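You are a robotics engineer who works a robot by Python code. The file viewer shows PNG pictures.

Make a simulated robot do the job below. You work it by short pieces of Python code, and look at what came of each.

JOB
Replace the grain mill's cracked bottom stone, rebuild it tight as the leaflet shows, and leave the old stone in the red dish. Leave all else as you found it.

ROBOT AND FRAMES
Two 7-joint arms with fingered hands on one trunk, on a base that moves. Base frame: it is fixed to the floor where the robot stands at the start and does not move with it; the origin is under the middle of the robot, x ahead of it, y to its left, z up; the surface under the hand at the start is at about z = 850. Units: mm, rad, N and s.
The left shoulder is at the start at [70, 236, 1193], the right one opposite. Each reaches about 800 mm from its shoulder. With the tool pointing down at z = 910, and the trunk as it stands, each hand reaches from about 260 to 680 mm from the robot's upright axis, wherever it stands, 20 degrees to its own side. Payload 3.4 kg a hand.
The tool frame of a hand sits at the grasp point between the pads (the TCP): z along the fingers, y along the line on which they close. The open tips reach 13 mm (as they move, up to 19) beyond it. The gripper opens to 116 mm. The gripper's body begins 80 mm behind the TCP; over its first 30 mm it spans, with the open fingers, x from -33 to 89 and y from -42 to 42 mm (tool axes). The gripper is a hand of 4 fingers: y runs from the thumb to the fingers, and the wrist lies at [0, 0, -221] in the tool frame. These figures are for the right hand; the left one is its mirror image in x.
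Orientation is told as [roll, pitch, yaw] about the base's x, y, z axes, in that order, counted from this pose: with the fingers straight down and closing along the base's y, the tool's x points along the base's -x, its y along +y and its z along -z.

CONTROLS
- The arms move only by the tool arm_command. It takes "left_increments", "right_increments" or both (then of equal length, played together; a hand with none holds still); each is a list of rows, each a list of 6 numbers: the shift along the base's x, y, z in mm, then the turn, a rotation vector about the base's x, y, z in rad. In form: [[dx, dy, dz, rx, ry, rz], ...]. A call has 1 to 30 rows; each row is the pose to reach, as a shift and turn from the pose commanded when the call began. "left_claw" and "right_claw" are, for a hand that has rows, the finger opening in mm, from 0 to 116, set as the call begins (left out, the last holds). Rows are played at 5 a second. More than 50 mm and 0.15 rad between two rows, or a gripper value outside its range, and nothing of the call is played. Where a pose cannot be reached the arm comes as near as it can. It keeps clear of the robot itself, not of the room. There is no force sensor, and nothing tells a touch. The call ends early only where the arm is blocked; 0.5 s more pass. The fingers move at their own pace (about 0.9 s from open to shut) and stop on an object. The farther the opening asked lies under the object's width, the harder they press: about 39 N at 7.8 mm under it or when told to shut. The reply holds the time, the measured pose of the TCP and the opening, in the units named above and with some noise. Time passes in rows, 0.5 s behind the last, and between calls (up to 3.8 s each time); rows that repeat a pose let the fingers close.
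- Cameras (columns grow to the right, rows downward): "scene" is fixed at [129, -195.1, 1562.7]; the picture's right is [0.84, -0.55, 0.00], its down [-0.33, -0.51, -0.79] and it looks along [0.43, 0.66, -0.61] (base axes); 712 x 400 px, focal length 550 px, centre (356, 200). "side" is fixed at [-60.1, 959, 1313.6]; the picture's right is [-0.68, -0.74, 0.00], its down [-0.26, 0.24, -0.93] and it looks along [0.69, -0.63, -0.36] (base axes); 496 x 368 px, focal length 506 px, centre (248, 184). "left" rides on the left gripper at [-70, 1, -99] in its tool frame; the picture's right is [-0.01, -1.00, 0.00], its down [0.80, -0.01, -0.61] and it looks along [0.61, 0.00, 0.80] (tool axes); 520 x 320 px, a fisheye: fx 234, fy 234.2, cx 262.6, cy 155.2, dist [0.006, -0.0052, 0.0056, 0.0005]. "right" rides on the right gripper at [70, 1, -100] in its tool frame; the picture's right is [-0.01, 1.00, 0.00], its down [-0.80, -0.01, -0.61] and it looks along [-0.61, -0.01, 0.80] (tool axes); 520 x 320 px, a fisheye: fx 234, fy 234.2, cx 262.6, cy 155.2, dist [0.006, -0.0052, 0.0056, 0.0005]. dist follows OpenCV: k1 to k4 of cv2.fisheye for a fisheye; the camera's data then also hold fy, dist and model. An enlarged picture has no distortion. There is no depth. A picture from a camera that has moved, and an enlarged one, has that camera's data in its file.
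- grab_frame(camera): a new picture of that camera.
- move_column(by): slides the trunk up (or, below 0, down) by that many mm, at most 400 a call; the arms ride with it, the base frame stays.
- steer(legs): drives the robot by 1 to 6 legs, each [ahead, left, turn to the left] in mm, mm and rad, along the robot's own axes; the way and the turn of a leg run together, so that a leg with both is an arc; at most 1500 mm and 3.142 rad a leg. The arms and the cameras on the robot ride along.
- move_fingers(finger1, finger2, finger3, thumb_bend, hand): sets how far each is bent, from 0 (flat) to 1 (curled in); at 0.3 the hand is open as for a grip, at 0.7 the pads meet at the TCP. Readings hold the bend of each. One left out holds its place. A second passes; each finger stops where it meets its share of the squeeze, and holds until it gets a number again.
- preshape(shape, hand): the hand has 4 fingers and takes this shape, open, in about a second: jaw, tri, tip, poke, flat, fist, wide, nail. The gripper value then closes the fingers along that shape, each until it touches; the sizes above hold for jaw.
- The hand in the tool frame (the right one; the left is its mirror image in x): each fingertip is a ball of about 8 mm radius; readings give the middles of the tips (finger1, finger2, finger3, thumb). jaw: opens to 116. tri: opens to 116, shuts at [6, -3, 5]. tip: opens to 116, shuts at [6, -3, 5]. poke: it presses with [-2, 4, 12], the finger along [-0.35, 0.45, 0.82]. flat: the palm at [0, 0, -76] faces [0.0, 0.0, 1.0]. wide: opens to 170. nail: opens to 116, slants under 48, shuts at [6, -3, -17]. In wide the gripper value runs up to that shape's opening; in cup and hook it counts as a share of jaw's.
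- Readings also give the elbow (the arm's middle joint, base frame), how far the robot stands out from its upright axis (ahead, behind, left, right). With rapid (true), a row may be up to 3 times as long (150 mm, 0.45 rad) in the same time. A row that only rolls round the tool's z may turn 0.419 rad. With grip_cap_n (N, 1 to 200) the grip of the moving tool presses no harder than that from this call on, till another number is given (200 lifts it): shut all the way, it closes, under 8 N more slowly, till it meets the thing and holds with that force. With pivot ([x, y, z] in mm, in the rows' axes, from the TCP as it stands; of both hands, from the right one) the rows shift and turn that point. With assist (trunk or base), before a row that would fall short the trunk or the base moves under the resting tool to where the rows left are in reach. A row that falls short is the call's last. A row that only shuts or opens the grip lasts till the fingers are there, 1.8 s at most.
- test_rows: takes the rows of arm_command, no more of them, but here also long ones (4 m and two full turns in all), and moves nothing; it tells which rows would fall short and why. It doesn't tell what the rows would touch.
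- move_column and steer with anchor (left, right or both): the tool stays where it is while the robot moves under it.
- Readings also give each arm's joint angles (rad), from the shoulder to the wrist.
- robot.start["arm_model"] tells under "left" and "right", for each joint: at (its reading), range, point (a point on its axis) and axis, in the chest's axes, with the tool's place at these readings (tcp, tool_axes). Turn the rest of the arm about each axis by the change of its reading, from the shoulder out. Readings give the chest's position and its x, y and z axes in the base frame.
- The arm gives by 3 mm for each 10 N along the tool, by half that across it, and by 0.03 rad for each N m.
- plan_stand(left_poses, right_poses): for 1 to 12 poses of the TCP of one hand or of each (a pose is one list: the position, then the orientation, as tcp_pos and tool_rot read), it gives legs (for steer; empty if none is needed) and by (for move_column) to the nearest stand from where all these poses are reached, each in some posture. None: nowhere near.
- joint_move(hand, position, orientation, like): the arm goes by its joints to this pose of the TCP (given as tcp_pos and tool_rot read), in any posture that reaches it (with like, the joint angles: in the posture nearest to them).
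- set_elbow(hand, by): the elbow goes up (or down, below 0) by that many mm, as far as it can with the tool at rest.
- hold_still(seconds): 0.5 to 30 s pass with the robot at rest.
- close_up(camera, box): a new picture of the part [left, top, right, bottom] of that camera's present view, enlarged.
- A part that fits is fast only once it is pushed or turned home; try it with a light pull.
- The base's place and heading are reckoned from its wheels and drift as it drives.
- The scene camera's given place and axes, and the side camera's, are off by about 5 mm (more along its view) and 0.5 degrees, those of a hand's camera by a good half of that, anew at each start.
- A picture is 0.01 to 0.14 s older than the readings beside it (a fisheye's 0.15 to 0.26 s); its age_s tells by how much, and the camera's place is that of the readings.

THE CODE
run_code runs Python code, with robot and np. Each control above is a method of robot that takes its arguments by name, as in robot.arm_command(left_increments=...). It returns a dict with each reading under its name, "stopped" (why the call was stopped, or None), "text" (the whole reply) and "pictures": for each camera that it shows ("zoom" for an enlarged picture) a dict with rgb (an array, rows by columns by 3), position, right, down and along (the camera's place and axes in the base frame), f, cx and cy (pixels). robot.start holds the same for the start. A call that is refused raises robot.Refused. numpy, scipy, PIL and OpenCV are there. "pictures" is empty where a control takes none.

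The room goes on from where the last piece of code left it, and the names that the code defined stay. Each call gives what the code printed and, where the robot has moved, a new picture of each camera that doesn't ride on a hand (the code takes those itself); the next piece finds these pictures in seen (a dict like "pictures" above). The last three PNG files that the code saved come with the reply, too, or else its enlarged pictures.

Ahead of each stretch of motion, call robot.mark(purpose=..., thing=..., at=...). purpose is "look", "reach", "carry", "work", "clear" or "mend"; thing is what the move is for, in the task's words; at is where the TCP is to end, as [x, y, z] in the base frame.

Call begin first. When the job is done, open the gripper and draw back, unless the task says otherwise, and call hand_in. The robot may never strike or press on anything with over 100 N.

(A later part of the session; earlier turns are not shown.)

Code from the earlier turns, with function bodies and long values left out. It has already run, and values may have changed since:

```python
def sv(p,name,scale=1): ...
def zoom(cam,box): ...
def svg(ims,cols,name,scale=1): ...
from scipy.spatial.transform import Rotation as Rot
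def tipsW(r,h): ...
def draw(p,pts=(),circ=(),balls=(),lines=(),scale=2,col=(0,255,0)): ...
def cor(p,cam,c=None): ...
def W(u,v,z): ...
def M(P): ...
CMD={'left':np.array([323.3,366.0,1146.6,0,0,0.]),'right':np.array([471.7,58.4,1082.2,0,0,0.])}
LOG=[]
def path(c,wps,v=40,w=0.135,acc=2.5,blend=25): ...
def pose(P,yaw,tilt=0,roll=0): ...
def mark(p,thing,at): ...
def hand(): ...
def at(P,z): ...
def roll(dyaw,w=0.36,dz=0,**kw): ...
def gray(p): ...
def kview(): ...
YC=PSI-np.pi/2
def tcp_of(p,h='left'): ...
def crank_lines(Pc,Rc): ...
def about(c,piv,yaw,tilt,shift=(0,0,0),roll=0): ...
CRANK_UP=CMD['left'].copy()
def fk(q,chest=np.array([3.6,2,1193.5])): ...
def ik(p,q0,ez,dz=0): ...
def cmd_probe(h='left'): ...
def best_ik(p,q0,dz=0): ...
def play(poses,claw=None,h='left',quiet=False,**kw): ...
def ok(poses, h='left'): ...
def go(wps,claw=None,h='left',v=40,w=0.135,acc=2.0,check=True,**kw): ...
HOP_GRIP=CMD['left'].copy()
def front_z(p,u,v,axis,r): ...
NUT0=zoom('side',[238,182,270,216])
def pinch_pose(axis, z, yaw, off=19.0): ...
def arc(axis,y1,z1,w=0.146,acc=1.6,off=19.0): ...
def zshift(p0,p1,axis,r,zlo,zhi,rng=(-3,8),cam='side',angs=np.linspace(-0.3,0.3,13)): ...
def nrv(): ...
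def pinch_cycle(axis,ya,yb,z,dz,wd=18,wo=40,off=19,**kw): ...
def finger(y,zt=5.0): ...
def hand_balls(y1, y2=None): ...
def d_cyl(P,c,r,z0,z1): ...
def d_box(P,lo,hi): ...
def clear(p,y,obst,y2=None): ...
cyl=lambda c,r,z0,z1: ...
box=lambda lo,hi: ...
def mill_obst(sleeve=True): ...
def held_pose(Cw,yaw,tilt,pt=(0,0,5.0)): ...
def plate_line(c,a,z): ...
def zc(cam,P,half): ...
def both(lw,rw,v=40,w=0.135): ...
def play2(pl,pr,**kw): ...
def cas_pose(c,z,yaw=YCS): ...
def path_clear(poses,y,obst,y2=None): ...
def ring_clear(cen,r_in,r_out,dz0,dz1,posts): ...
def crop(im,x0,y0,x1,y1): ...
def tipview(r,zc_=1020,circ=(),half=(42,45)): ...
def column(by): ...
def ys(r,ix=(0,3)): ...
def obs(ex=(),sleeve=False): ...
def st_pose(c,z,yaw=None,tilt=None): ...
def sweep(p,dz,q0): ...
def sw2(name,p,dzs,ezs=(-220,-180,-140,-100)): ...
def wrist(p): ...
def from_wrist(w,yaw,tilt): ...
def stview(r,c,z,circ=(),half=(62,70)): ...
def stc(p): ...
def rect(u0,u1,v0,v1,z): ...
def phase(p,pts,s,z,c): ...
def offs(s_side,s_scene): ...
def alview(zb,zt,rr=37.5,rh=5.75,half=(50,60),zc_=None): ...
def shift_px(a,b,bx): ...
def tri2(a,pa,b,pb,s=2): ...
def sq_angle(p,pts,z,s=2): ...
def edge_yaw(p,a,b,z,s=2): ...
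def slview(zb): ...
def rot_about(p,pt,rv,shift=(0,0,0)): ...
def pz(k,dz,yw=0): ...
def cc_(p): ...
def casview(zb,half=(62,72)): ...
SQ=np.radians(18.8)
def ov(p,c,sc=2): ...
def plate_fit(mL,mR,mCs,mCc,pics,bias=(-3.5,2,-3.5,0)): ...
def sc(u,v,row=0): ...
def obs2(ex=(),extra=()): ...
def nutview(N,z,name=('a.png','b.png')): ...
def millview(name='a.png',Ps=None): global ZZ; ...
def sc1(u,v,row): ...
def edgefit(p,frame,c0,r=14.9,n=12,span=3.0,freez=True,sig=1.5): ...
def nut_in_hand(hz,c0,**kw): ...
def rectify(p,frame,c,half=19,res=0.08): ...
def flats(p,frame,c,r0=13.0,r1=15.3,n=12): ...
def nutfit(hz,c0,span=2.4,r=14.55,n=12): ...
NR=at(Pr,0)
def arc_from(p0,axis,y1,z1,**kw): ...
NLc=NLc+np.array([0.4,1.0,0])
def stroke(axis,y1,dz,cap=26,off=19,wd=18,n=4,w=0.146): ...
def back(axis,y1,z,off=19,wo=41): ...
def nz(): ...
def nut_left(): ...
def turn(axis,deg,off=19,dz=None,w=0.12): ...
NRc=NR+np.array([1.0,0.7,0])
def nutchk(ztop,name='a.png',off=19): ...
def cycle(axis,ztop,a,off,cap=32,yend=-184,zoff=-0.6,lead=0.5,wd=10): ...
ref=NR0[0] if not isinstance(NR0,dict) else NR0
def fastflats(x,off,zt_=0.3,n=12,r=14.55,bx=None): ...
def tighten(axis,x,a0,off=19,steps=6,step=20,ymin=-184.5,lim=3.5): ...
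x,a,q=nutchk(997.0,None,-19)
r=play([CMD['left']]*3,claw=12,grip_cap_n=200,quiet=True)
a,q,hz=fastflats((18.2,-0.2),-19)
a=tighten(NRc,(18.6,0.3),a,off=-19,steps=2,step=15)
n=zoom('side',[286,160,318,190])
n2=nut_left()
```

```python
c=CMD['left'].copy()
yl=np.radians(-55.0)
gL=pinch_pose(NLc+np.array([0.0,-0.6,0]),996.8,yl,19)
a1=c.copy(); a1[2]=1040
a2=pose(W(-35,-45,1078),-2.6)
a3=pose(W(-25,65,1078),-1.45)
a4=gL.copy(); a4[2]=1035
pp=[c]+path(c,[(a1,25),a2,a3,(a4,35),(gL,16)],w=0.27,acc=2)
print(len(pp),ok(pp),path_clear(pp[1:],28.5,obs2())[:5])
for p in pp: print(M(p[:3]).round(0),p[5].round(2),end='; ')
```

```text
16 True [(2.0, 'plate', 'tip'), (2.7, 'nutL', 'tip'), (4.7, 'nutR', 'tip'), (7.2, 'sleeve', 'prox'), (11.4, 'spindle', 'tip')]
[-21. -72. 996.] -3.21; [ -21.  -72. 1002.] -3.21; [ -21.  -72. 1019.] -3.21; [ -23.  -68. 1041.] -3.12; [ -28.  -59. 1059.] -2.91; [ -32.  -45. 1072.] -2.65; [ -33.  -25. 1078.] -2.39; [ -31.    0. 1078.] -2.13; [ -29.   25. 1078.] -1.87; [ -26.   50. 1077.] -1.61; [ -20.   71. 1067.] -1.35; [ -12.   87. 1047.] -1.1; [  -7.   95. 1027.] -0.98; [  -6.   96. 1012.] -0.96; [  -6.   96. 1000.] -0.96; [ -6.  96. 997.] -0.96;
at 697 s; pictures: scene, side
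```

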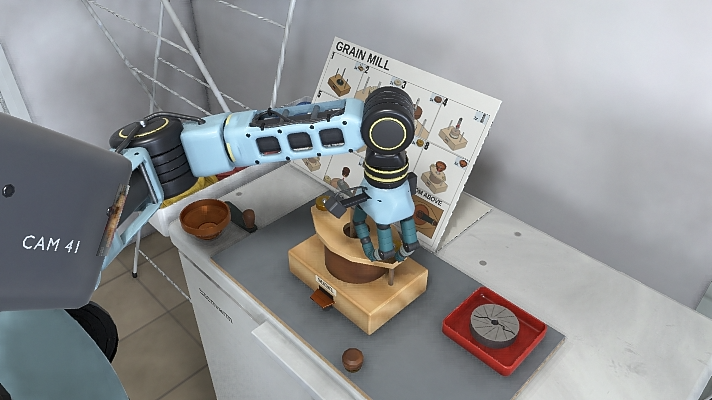

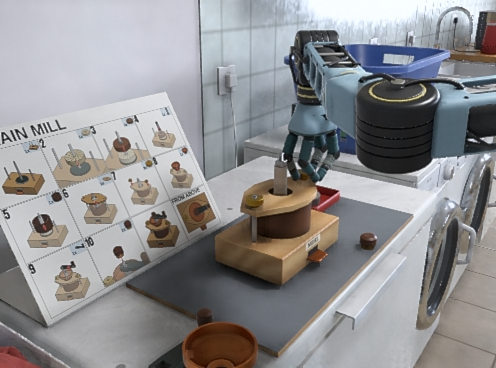

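```python
mark('reach','brass nut',gL)
r=play(pp,claw=41,rapid=True)
x,a,q=nutchk(996.9,'a.png',19)
n=zoom('side',[286,160,318,190]); svg([ref['rgb'],n['rgb']],2,'b.png',2)
a_=zc('scene',at(NR,990),26); sv({'rgb':draw(a_,circ=[(at(NR,997),14.9),(at(NR,1000.1),3)])},'c.png')
```

```text
t 701.3 M [ -6.4  95.  995.9] yaw -0.960 err [-0.2 -1.  -0.9] [ 0.003 -0.003 -0.003] w 41.8 stop None
   j [1.264, 1.251, -1.126, 1.48, 1.456, -1.709, 0.808] tips [[-19.0, 28.9, 4.4], [19.1, 28.9, 3.6], [19.3, -29.2, 3.3], [-18.4, -28.4, 3.8]]
nut in tool [-17.55  -1.86] flats 3.6 q 0.78 -> base flats 1.4
at 701 s; pictures: scene, side, a.png, b.png, c.png
```

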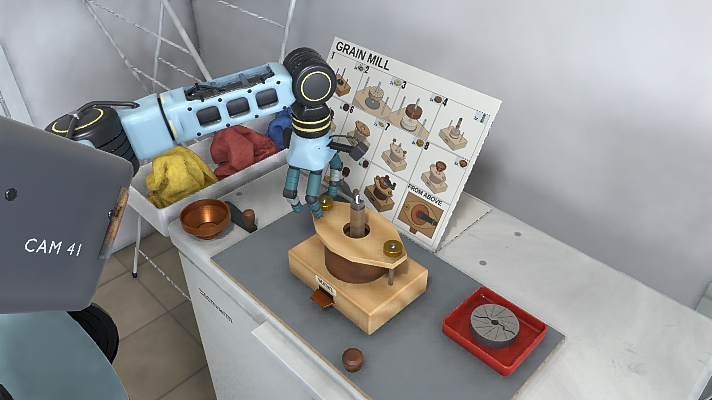

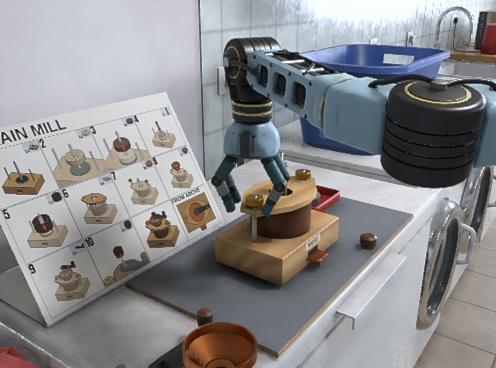

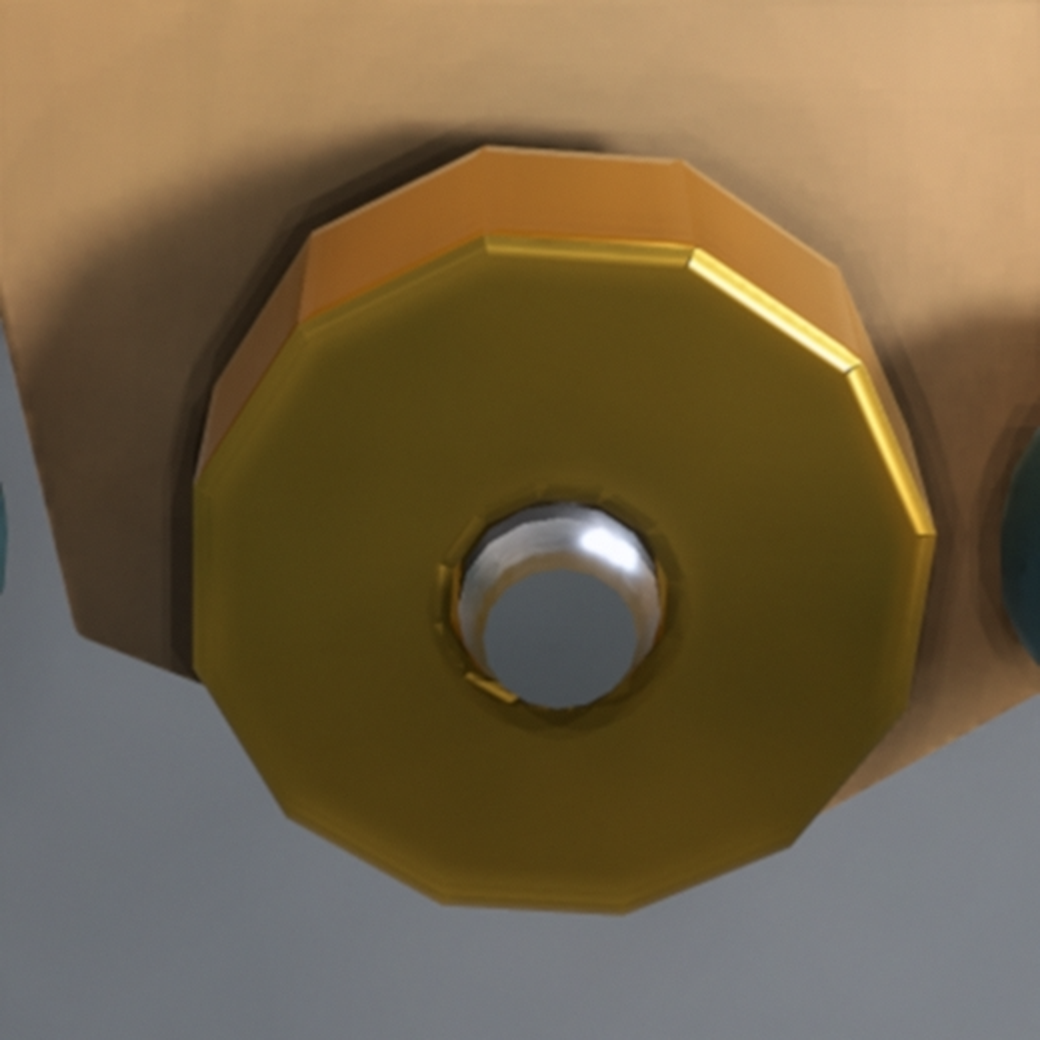

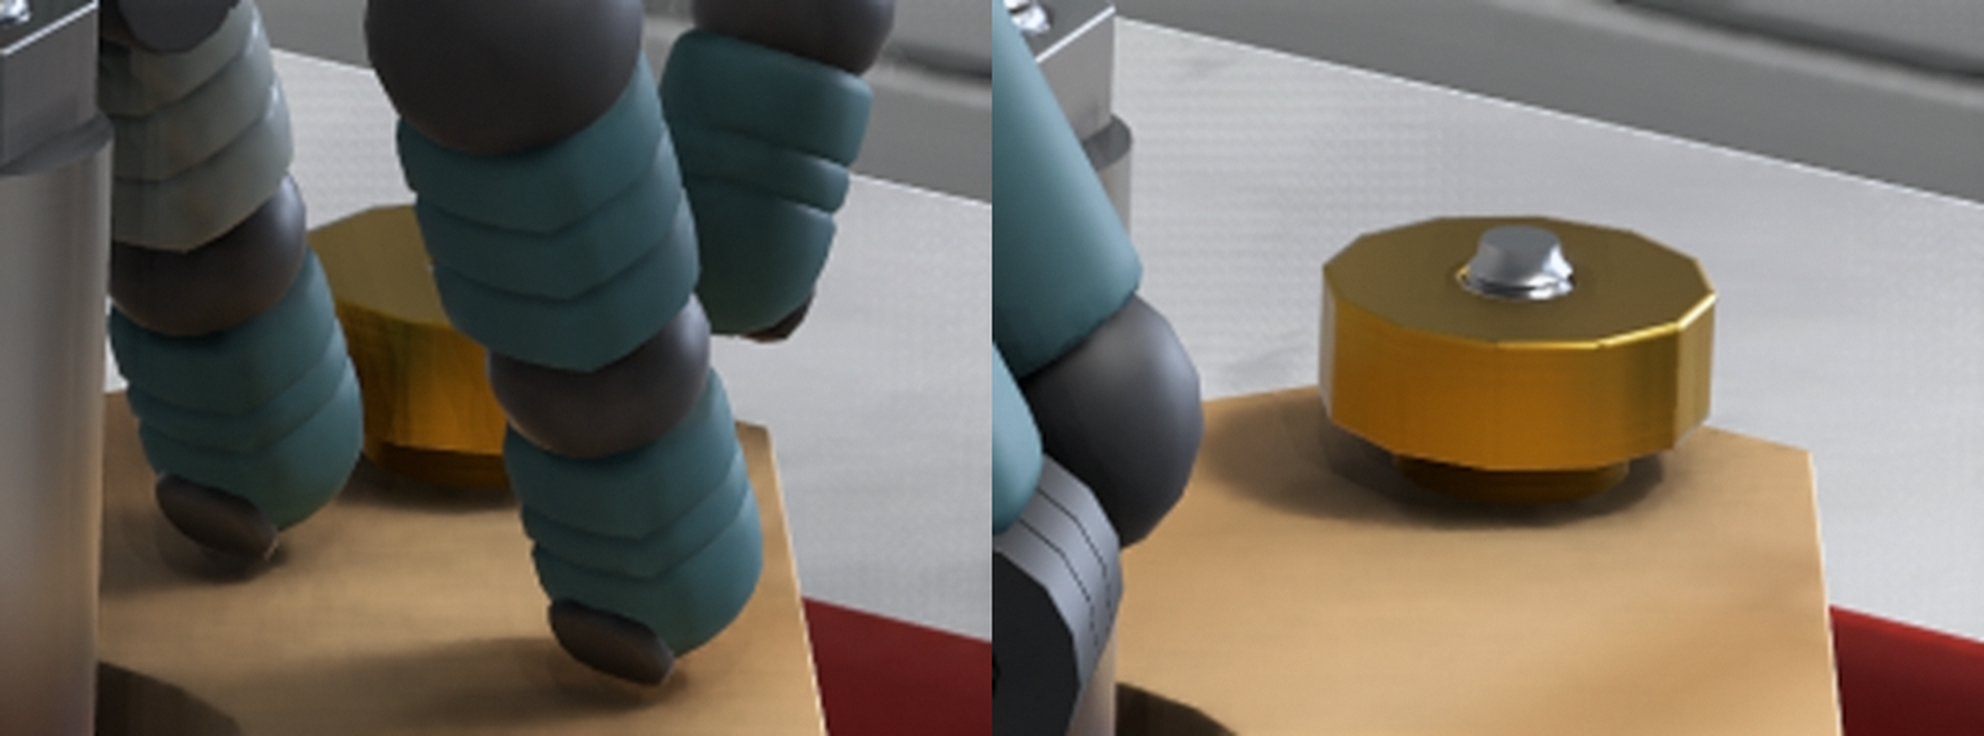

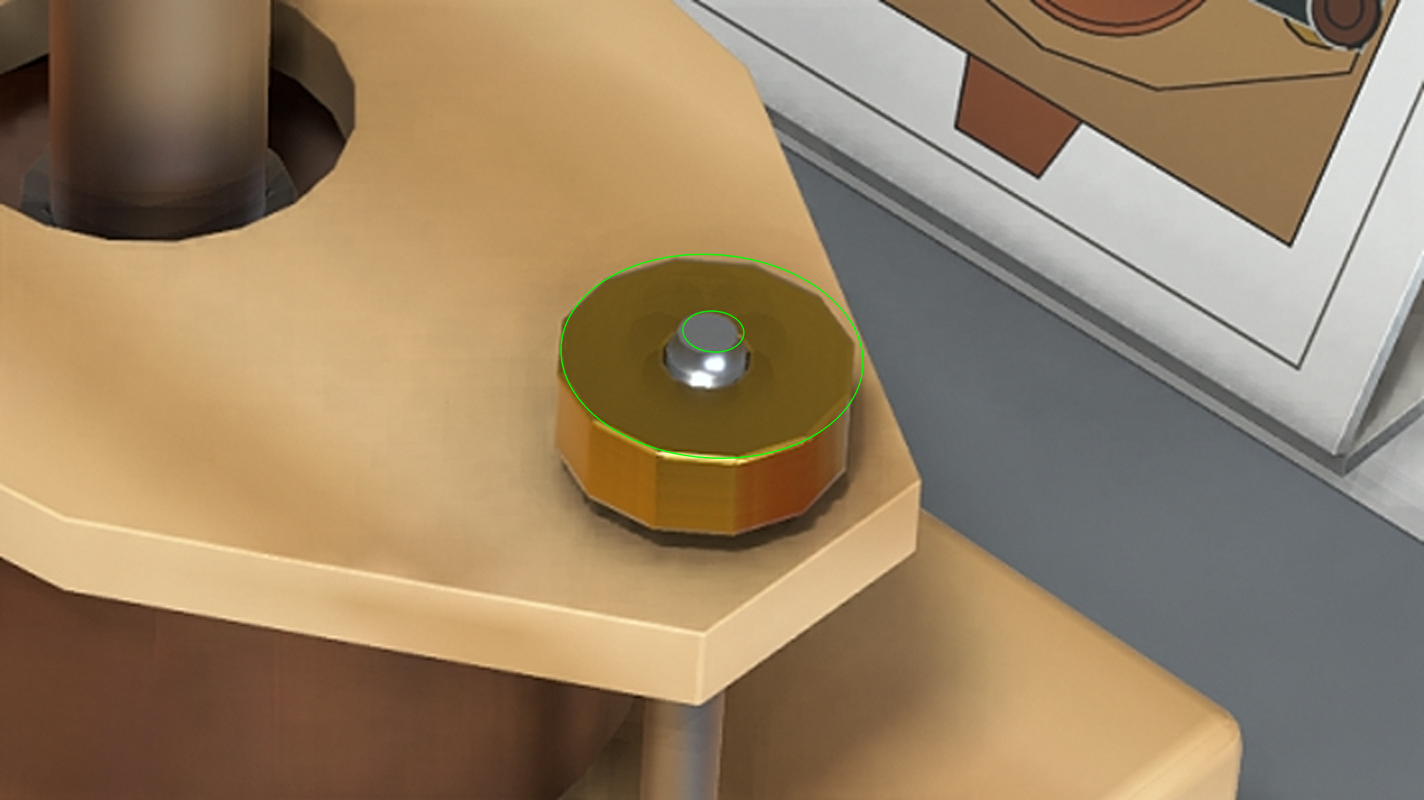

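```python
NLt=NLc+np.array([-1.4,-0.6,0])
p0=pinch_pose(NLt,997.0,CMD['left'][5],19)
mark('work','brass nut',p0)
r=play([p0]*4,claw=12,grip_cap_n=200,quiet=True); print(r['left_fingertips'])
a,q,hz=fastflats((-18.4,-0.5),19,zt_=0); print(a,q)
assert abs(a)<9
a=tighten(NLt,(-18.4,-0.5),a,off=19,steps=4,step=20)
n2=nut_left(); svg([NUT0['rgb'],n2['rgb']],2,'c.png',2)
```

```text
[[-19.1, 18.0, 4.0], [18.6, 5.8, -1.0], [19.2, -4.1, -0.6], [-19.5, -18.3, 2.0]]
3.753293991088867 0.6806140542030334
t 704.4 yaw -75.0 tips [[-19.1, 18.0, 4.0], [18.6, 5.8, -1.0], [19.2, -4.1, -0.6], [-19.5, -18.3, 2.0]] err [-0.8 -1.2 -0.7] [ 0.009 -0.002  0.001]
base shift px (0.5 mm each) [(1, 0, 0.96), (0, 0, 0.99), (1, 7, 0.97)]
   flats 3.5 q 0.65 lag 0.3
t 705.8 yaw -95.0 tips [[-19.1, 18.0, 4.0], [18.6, 5.8, -1.0], [19.2, -4.1, -0.6], [-19.5, -18.3, 2.0]] err [-0.8 -2.2 -1.3] [ 0.008 -0.005  0.004]
base shift px (0.5 mm each) [(1, 0, 0.95), (0, 0, 0.99), (1, 7, 0.97)]
   flats 2.3 q 0.63 lag 1.2
t 707.3 yaw -115.0 tips [[-19.1, 18.0, 4.0], [18.6, 5.8, -1.0], [19.2, -4.1, -0.6], [-19.5, -18.3, 2.0]] err [-0.7 -1.5 -2.2] [0.001 0.    0.002]
base shift px (0.5 mm each) [(1, 0, 0.94), (0, 0, 1.0), (1, 11, 0.97)]
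   flats 1.7 q 0.70 lag 0.6
t 709.0 yaw -135.0 tips [[-19.1, 18.0, 4.0], [18.6, 5.8, -1.0], [19.2, -4.1, -0.6], [-19.5, -18.3, 2.0]] err [-0.1 -0.5 -1.3] [ 0.001 -0.006  0.005]
base shift px (0.5 mm each) [(0, 1, 0.96), (0, 0, 1.0), (0, -2, 0.99)]
   flats 1.1 q 0.67 lag 0.6
stud (-1.85, 0.53) nut (-1.1, 0.92) left mm 0.75 deg 216
at 709 s; pictures: scene, side, a.png, c.png
```

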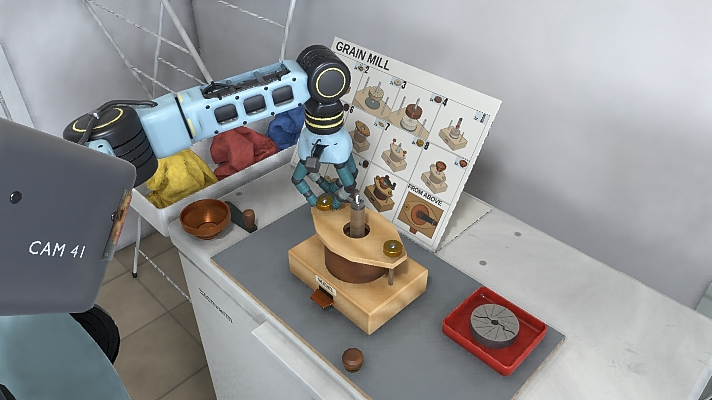

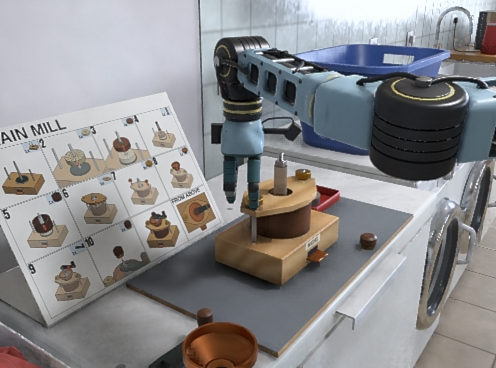

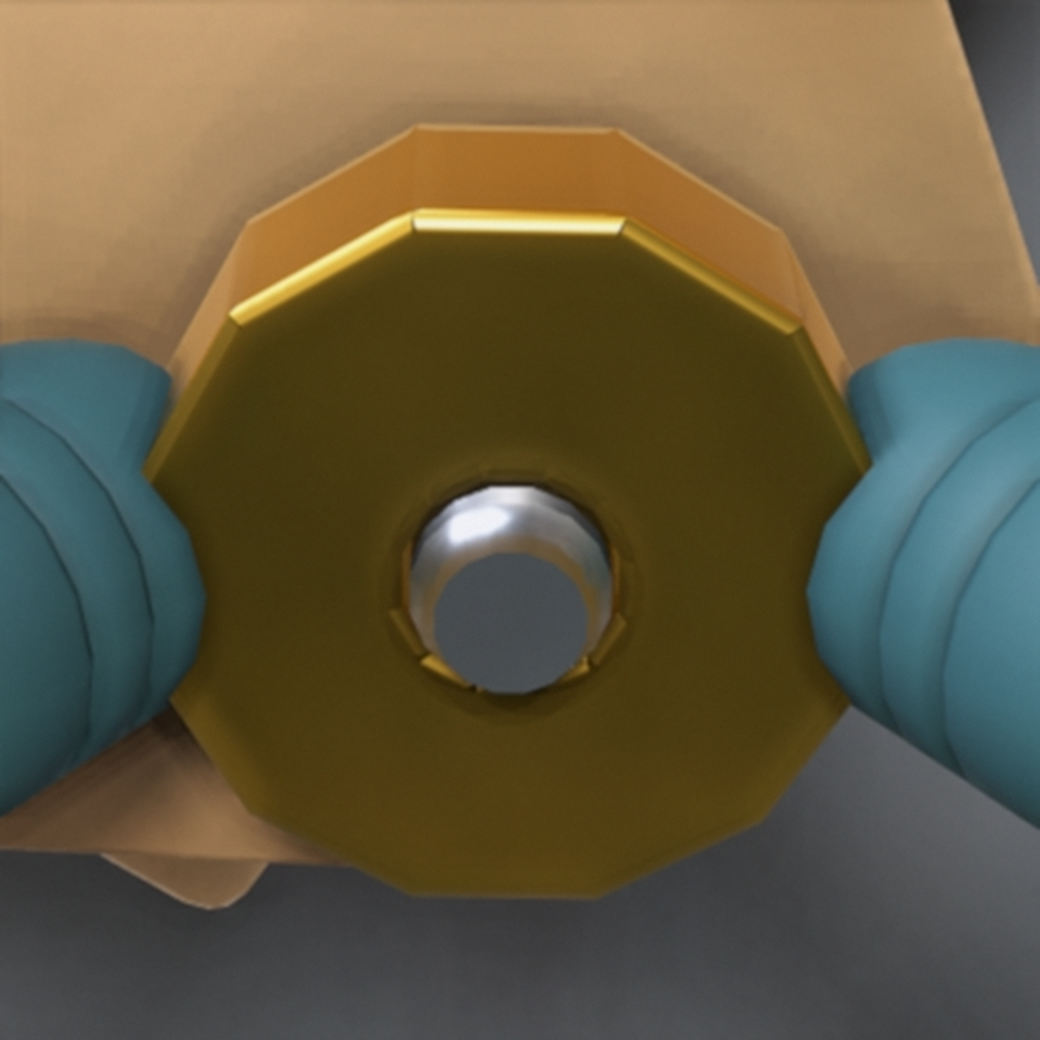

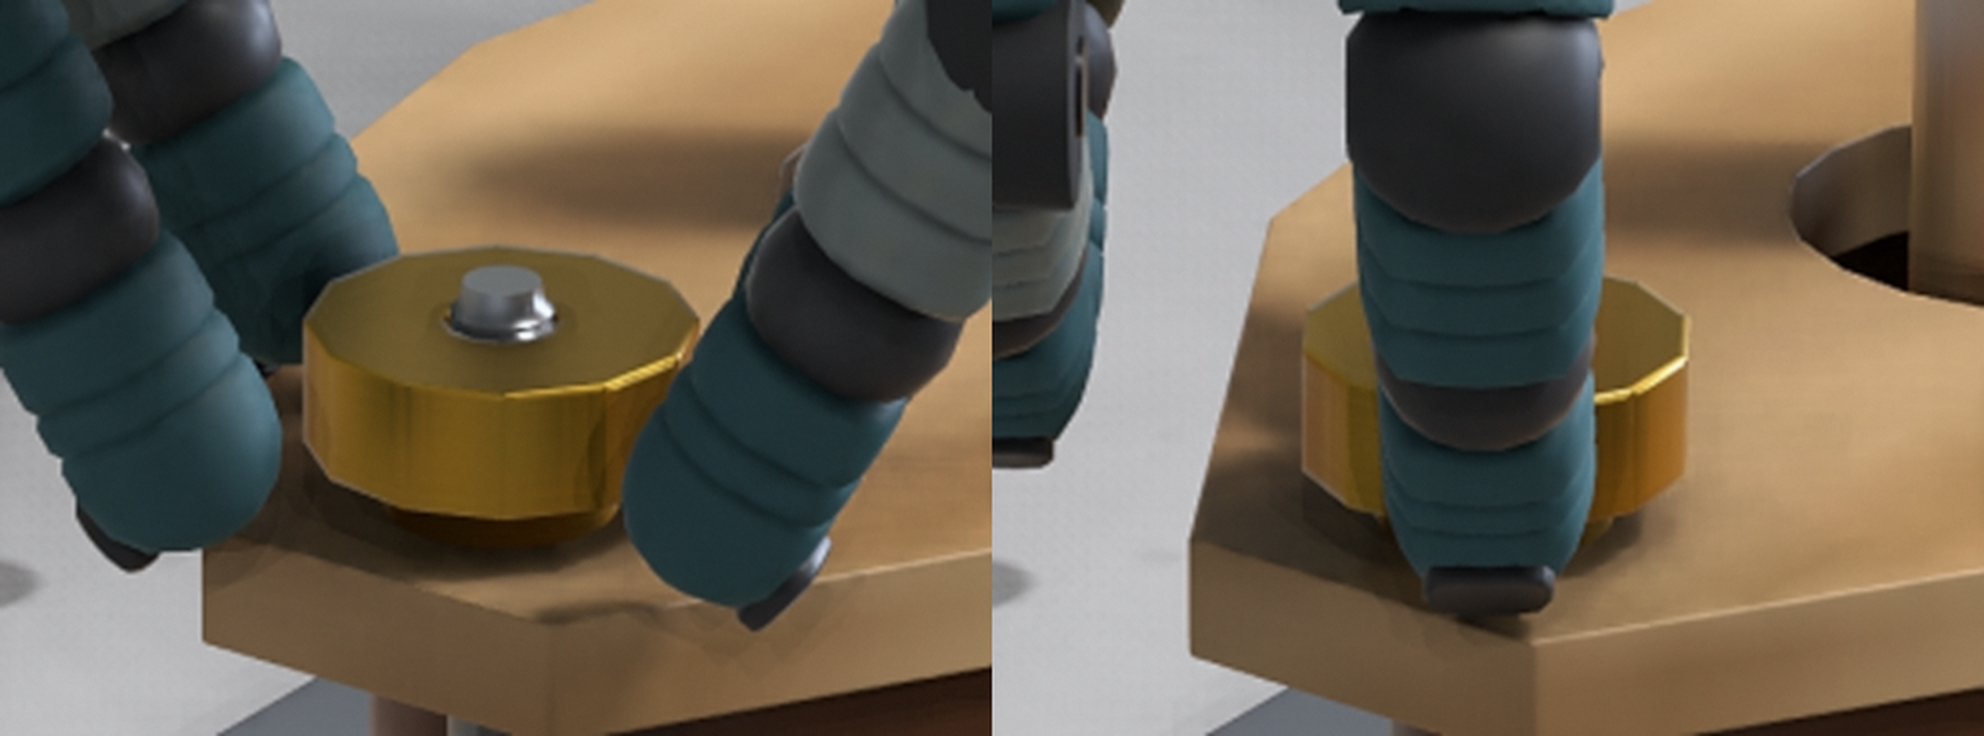

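```python
a=tighten(NLt+np.array([0.4,0.3,0]),(-18.4,-0.2),a,off=19,steps=3,step=16.3)
n2=nut_left(); svg([NUT0['rgb'],n2['rgb']],2,'c.png',2)
n=zoom('side',[286,160,318,190]); svg([ref['rgb'],n['rgb']],2,'b.png',2)
```

```text
t 710.4 yaw -151.3 tips [[-19.1, 18.0, 4.0], [18.6, 5.8, -1.0], [19.2, -4.1, -0.6], [-19.5, -18.3, 2.0]] err [-2.  -0.9 -1.8] [-0.004 -0.003  0.005]
base shift px (0.5 mm each) [(0, 1, 0.96), (0, 0, 1.0), (0, -1, 0.99)]
   flats 0.6 q 0.70 lag 0.5
t 711.9 yaw -167.6 tips [[-19.1, 18.0, 4.0], [18.6, 5.8, -1.0], [19.2, -4.1, -0.6], [-19.5, -18.3, 2.0]] err [-0.6 -2.3 -1.1] [-0.005 -0.006  0.007]
base shift px (0.5 mm each) [(0, 0, 0.96), (0, 0, 0.99), (0, 0, 0.99)]
   flats -0.9 q 0.67 lag 1.5
t 713.3 yaw -183.9 tips [[-19.1, 18.0, 4.0], [18.6, 5.8, -1.0], [19.2, -4.1, -0.6], [-19.5, -18.3, 2.0]] err [-0.6 -1.8 -1.7] [-0.004 -0.003  0.011]
base shift px (0.5 mm each) [(0, 0, 0.96), (0, 0, 0.99), (0, 1, 0.99)]
   flats -2.4 q 0.61 lag 1.5
stud (-2.0, 0.26) nut (-1.25, 0.97) left mm 0.75 deg 216
at 713 s; pictures: scene, side, a.png, c.png, b.png
```

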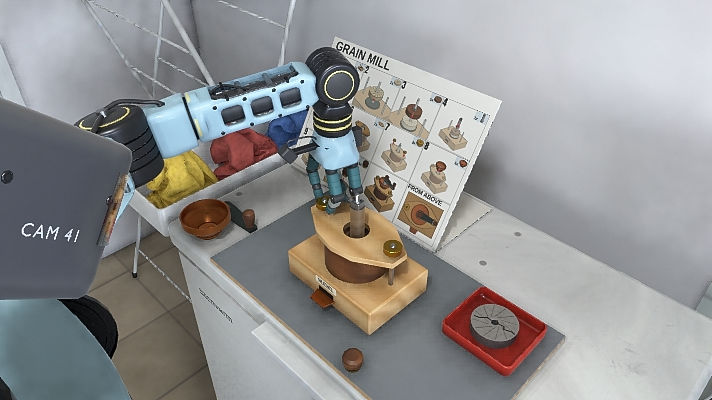

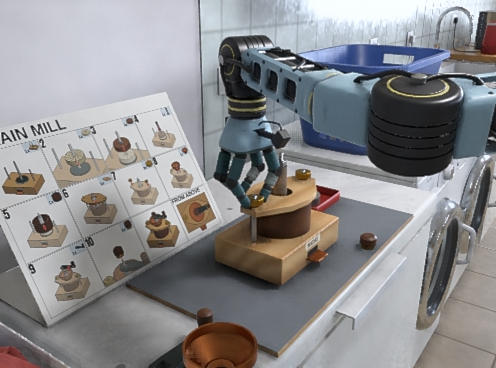

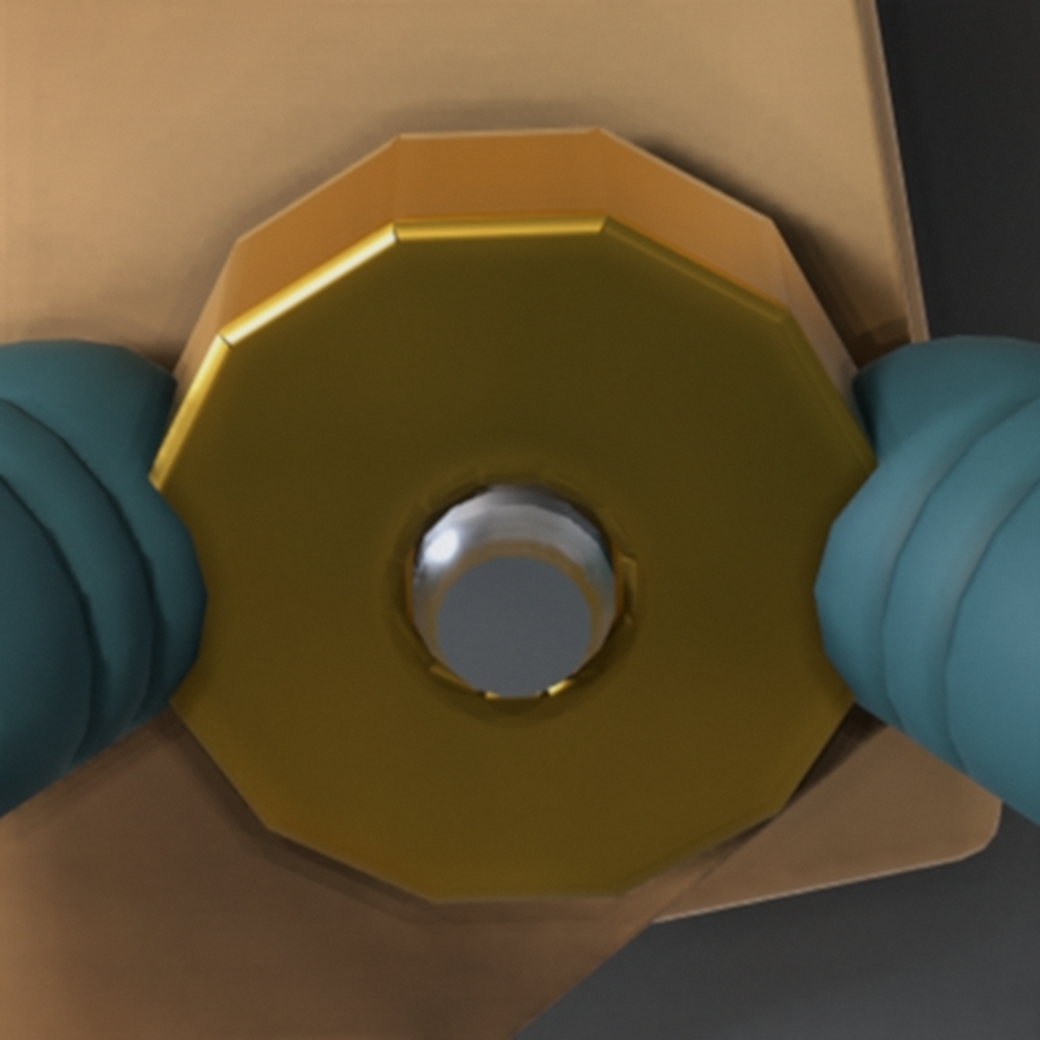

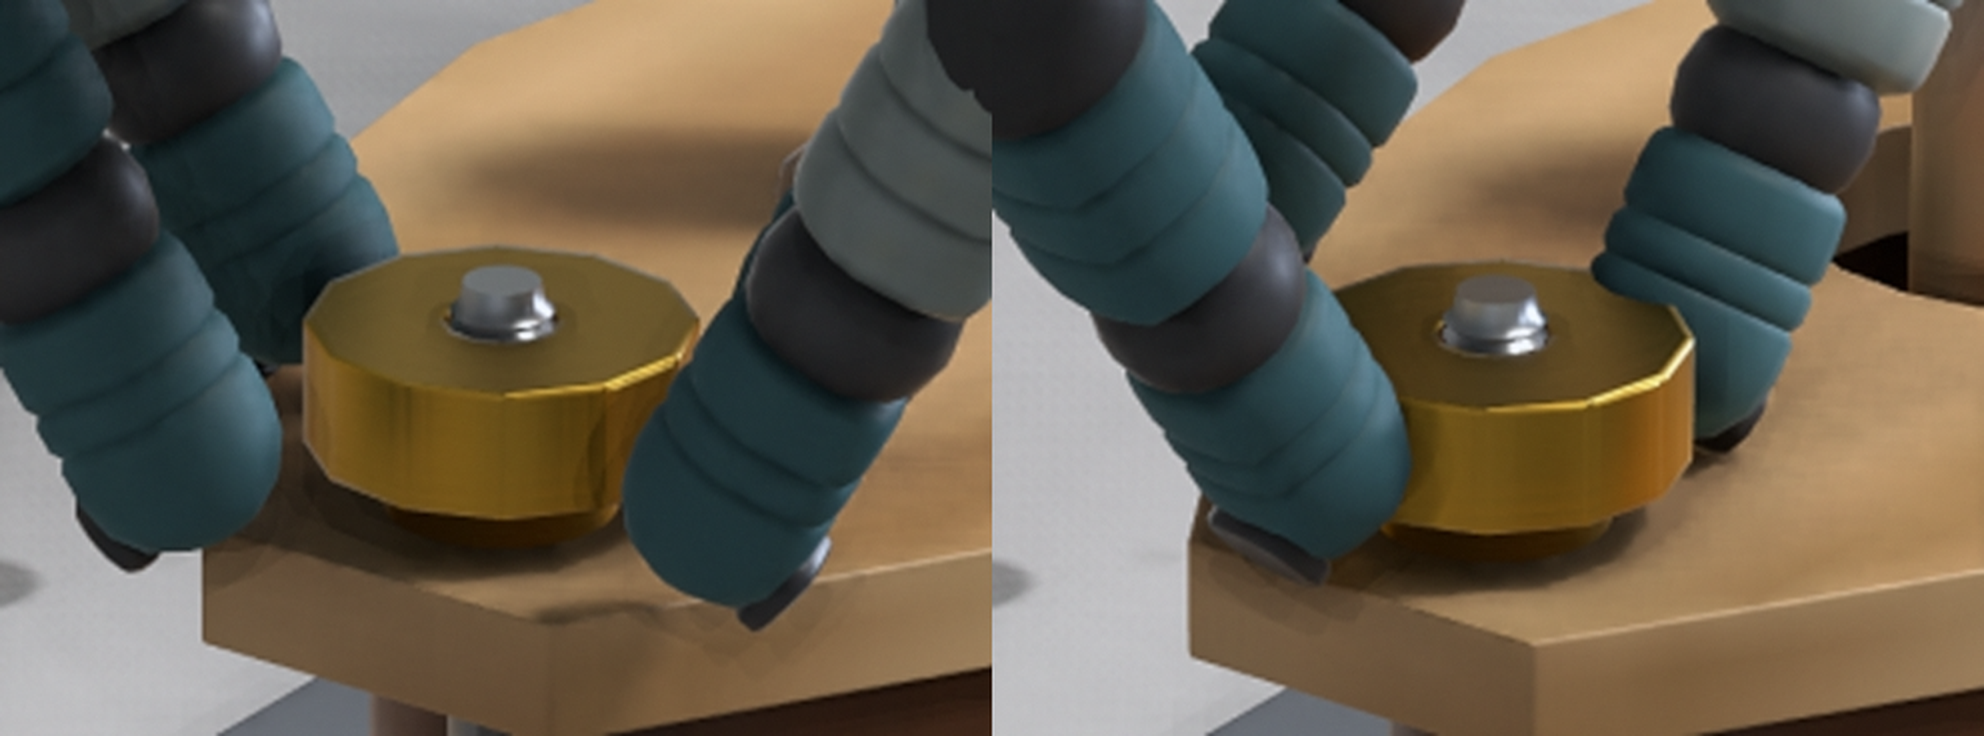

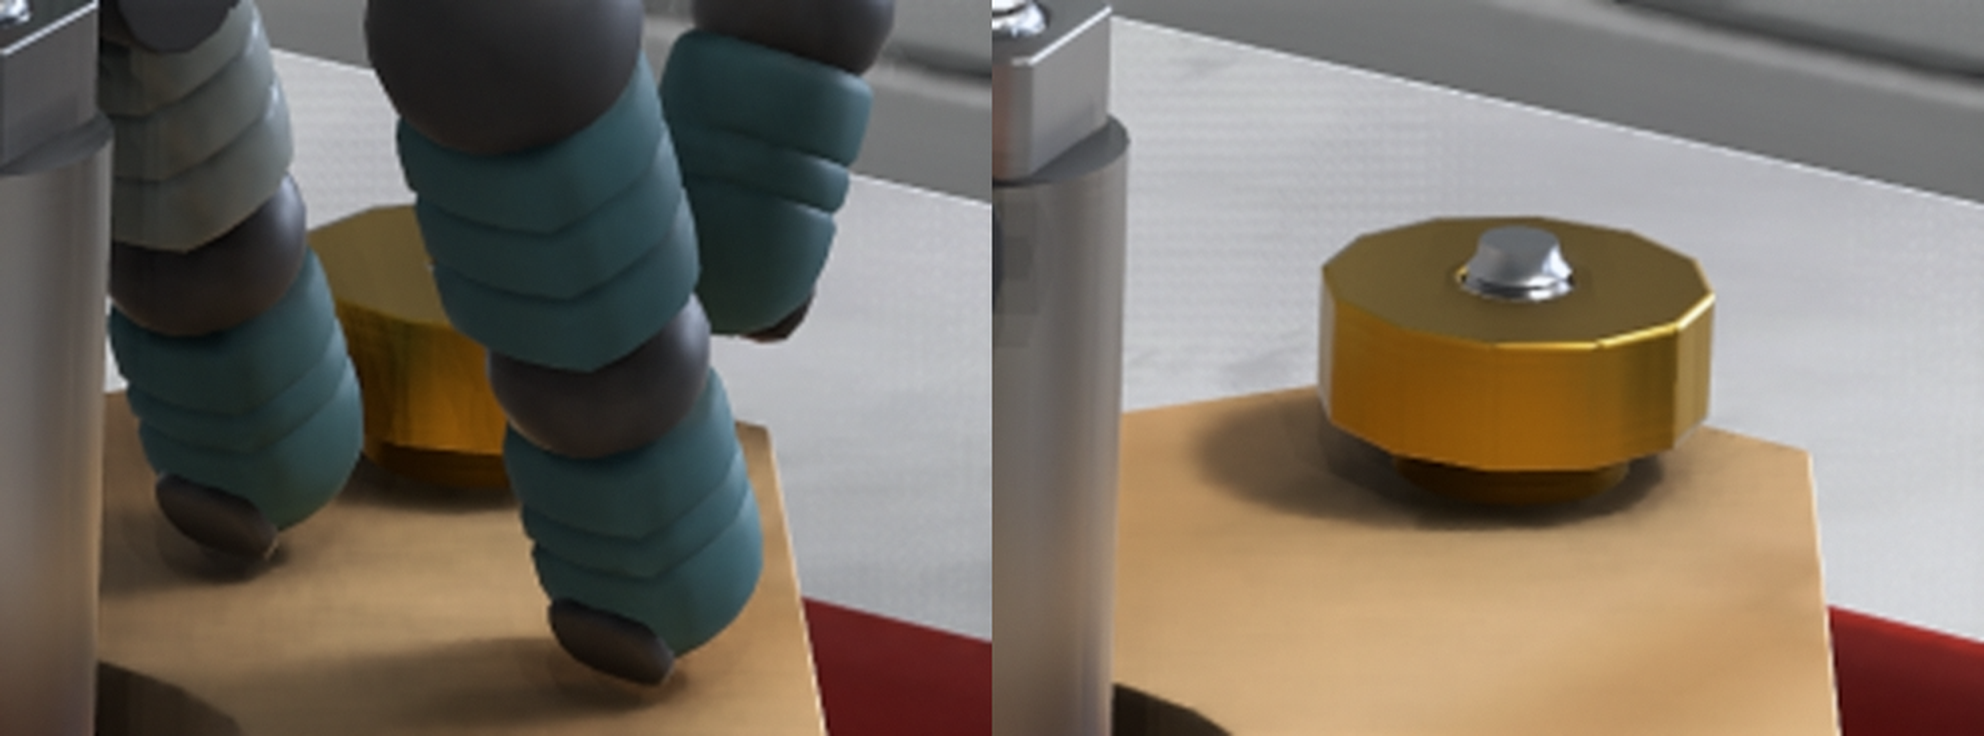

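```python
for c_,h_,r_ in LOG[:75]:
    if h_!='left': continue
    er=(Rot.from_euler('xyz',r_['left_tool_rot'])*Rot.from_euler('xyz',c_[3:]).inv()).as_rotvec()
    if abs(er[2])>0.007: print(r_['clock'],M(c_[:3]).round(0),round(c_[5],2),er.round(3),r_['left_gripper_width'])
print(HOP_GRIP,M(HOP_GRIP[:3]),CRANK_UP,M(CRANK_UP[:3]),np.degrees(YC),np.degrees(SQ) if abs(SQ)<3 else SQ)
PH=W(-104,305,898)
a_=zc('scene',W(-80,305,880),45); b_=zc('side',W(-80,305,890),70)
for p_,n_ in ((a_,'a.png'),(b_,'b.png')):
    sv({'rgb':draw(p_,circ=[(PH,47),(at(PH,885),47)])},n_)
```

```text
[ 509.747  366.772 1021.5      0.       0.      -1.355] [   0.5    0.5 1021.5] [ 519.371  326.061 1074.769    0.       0.      -1.355] [   1.2    -41.326 1074.769] -77.6583887674512 18.8
at 713 s; pictures: a.png, b.png
```

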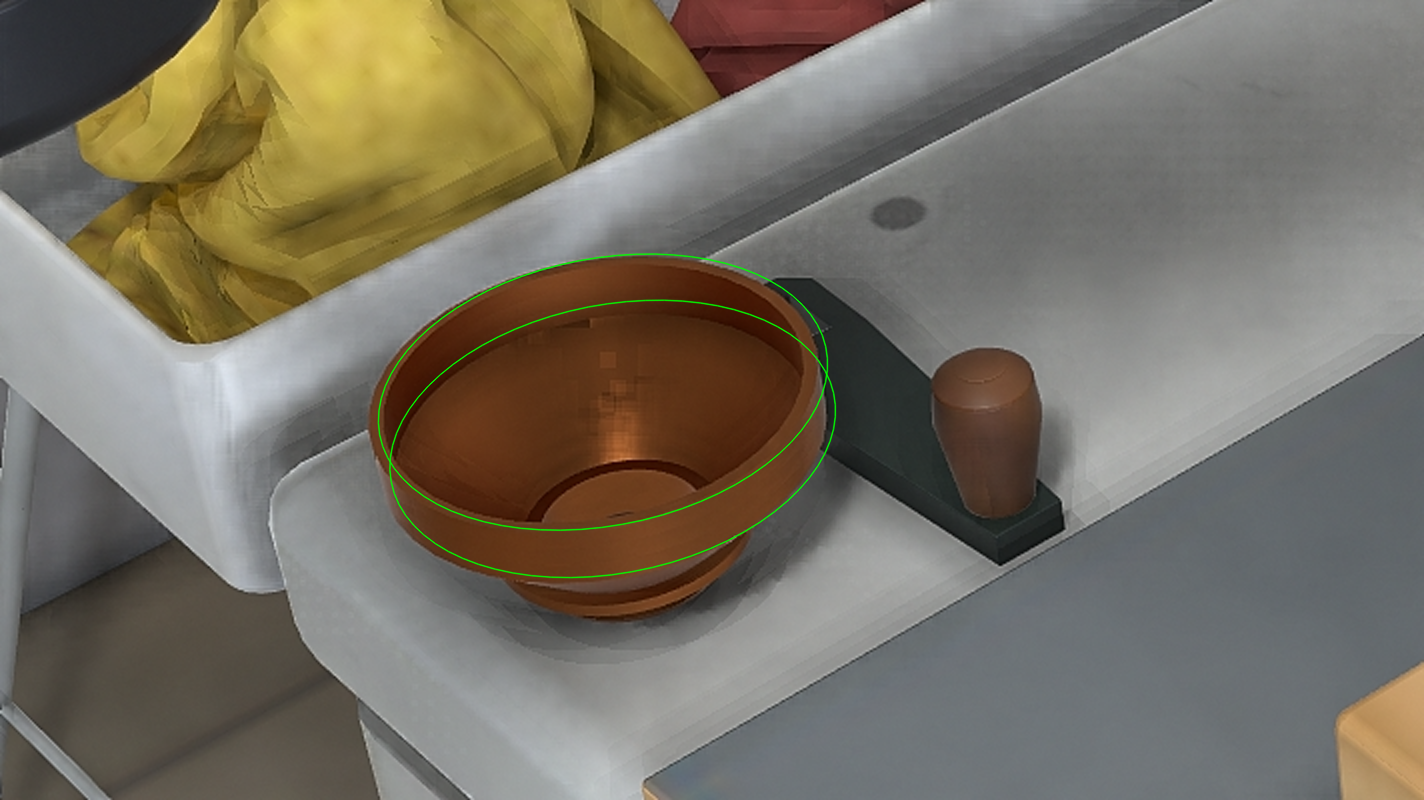

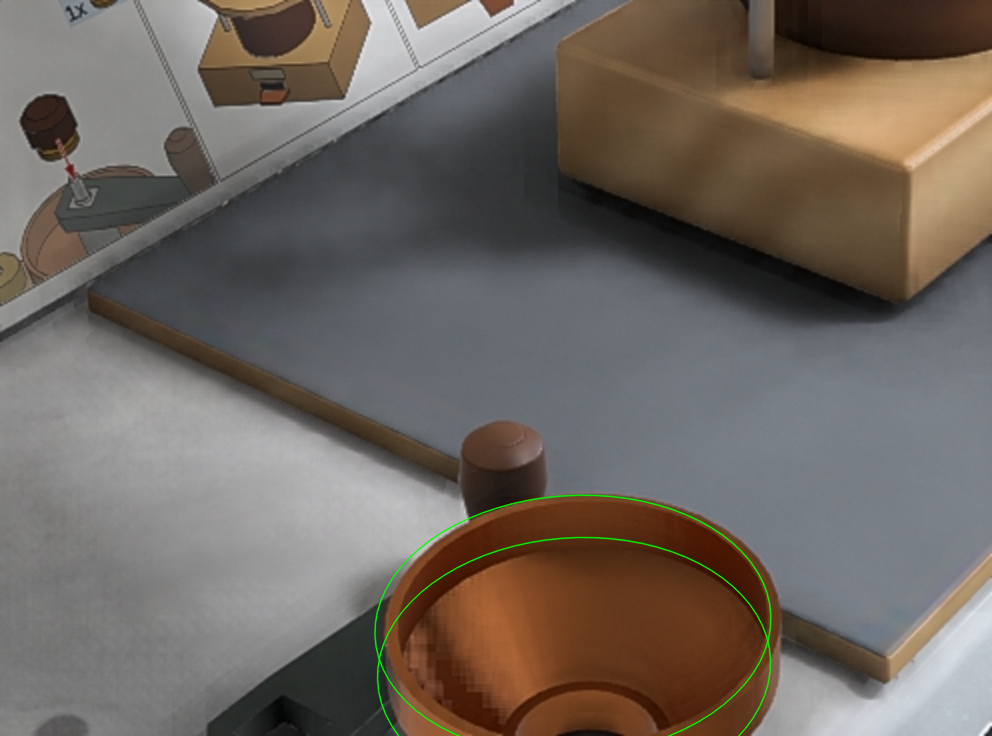

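```python
PH=W(-106.6,305,898)
c=CMD['left'].copy()
gH=pose(at(PH+np.array([1.2,0.8,0]),896.5),YC)
a1=c.copy(); a1[2]=1022
a2=pose(W(-5,135,1030),-2.75)
a3=gH.copy(); a3[2]=985; a3[5]=YC-0.1
a4=gH.copy(); a4[2]=925
pp=[c]+path(c,[(a1,15),a2,a3,(a4,28)],w=0.2,acc=2)
print(len(pp),ok(pp),path_clear(pp[1:6],28.5,obs2())[:4],path_clear(pp[6:]+[gH],61,obs2())[:5])
for p in pp: print(M(p[:3]).round(0),p[5].round(2),end='; ')
```

```text
16 True [(4.3, 'nutL', 'tip'), (5.3, 'plate', 'tip'), (10.1, 'sleeve', 'prox'), (14.5, 'studL', 'tip')] [(6.3, 'hopper', 'tip'), (10.9, 'handle', 'tip'), (14.7, 'nutL', 'tip'), (17.1, 'studL', 'tip'), (22.5, 'crank', 'tip')]
[ 19.  74. 997.] -3.21; [  19.   74. 1000.] -3.21; [  18.   74. 1011.] -3.21; [  15.   84. 1021.] -3.14; [   6.  106. 1026.] -2.97; [  -5.  132. 1028.] -2.77; [ -18.  157. 1024.] -2.58; [ -33.  183. 1017.] -2.38; [ -48.  209. 1011.] -2.19; [ -64.  235. 1004.] -1.99; [-79. 260. 997.] -1.8; [-94. 286. 990.] -1.61; [-103.  302.  975.] -1.47; [-105.  306.  951.] -1.4; [-105.  306.  931.] -1.37; [-105.  306.  925.] -1.36;
at 713 s; pictures: scene, side
```

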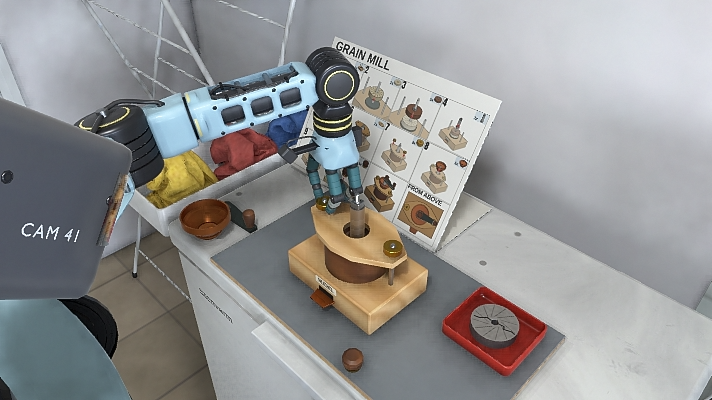

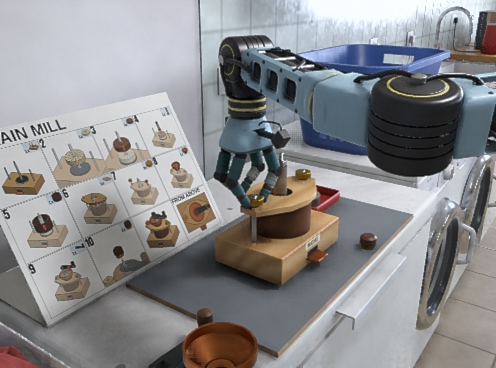

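```python
mark('clear','brass nut',a2)
play([c]+path(c,[(a1,15),a2],w=0.135,acc=1.6),claw=41,quiet=True)
mark('reach','hopper',gH)
r=go([a3,(a4,28)],claw=104,w=0.2,rapid=True)
h=hand(); sv(h,'c.png',2)
T=tipsW(r,'left'); print(M(T.mean(0)))
def balls_at(C,yaw,y,z):
    ex=np.array([np.cos(yaw),np.sin(yaw),0]); ey=np.array([-np.sin(yaw),np.cos(yaw),0])
    return [(at(C+sx*19*ex+sy*y*ey,z),8) for sx in (-1,1) for sy in (-1,1)]
bl=balls_at(PH,YC,60,921)
a_=zc('scene',at(PH,905),48); b_=zc('side',W(-80,305,915),70)
for p_,n_ in ((a_,'a.png'),(b_,'b.png')):
    sv({'rgb':draw(p_,circ=[(PH,47)],balls=bl)},n_)
```

```text
t 719.7 M [-104.7  306.2  923.9] yaw -1.355 err [ 0.4  0.8 -1.1] [ 0.003 -0.003 -0.003] w 103.9 stop None
   j [1.004, 1.684, -1.267, 1.332, 1.693, -1.328, -0.143] tips [[-18.3, 59.3, 5.0], [18.7, 60.4, 5.3], [18.6, -59.8, 4.1], [-18.6, -59.5, 5.1]]
[-104.622  306.296  919.026]
at 720 s; pictures: scene, side, c.png, a.png, b.png
```

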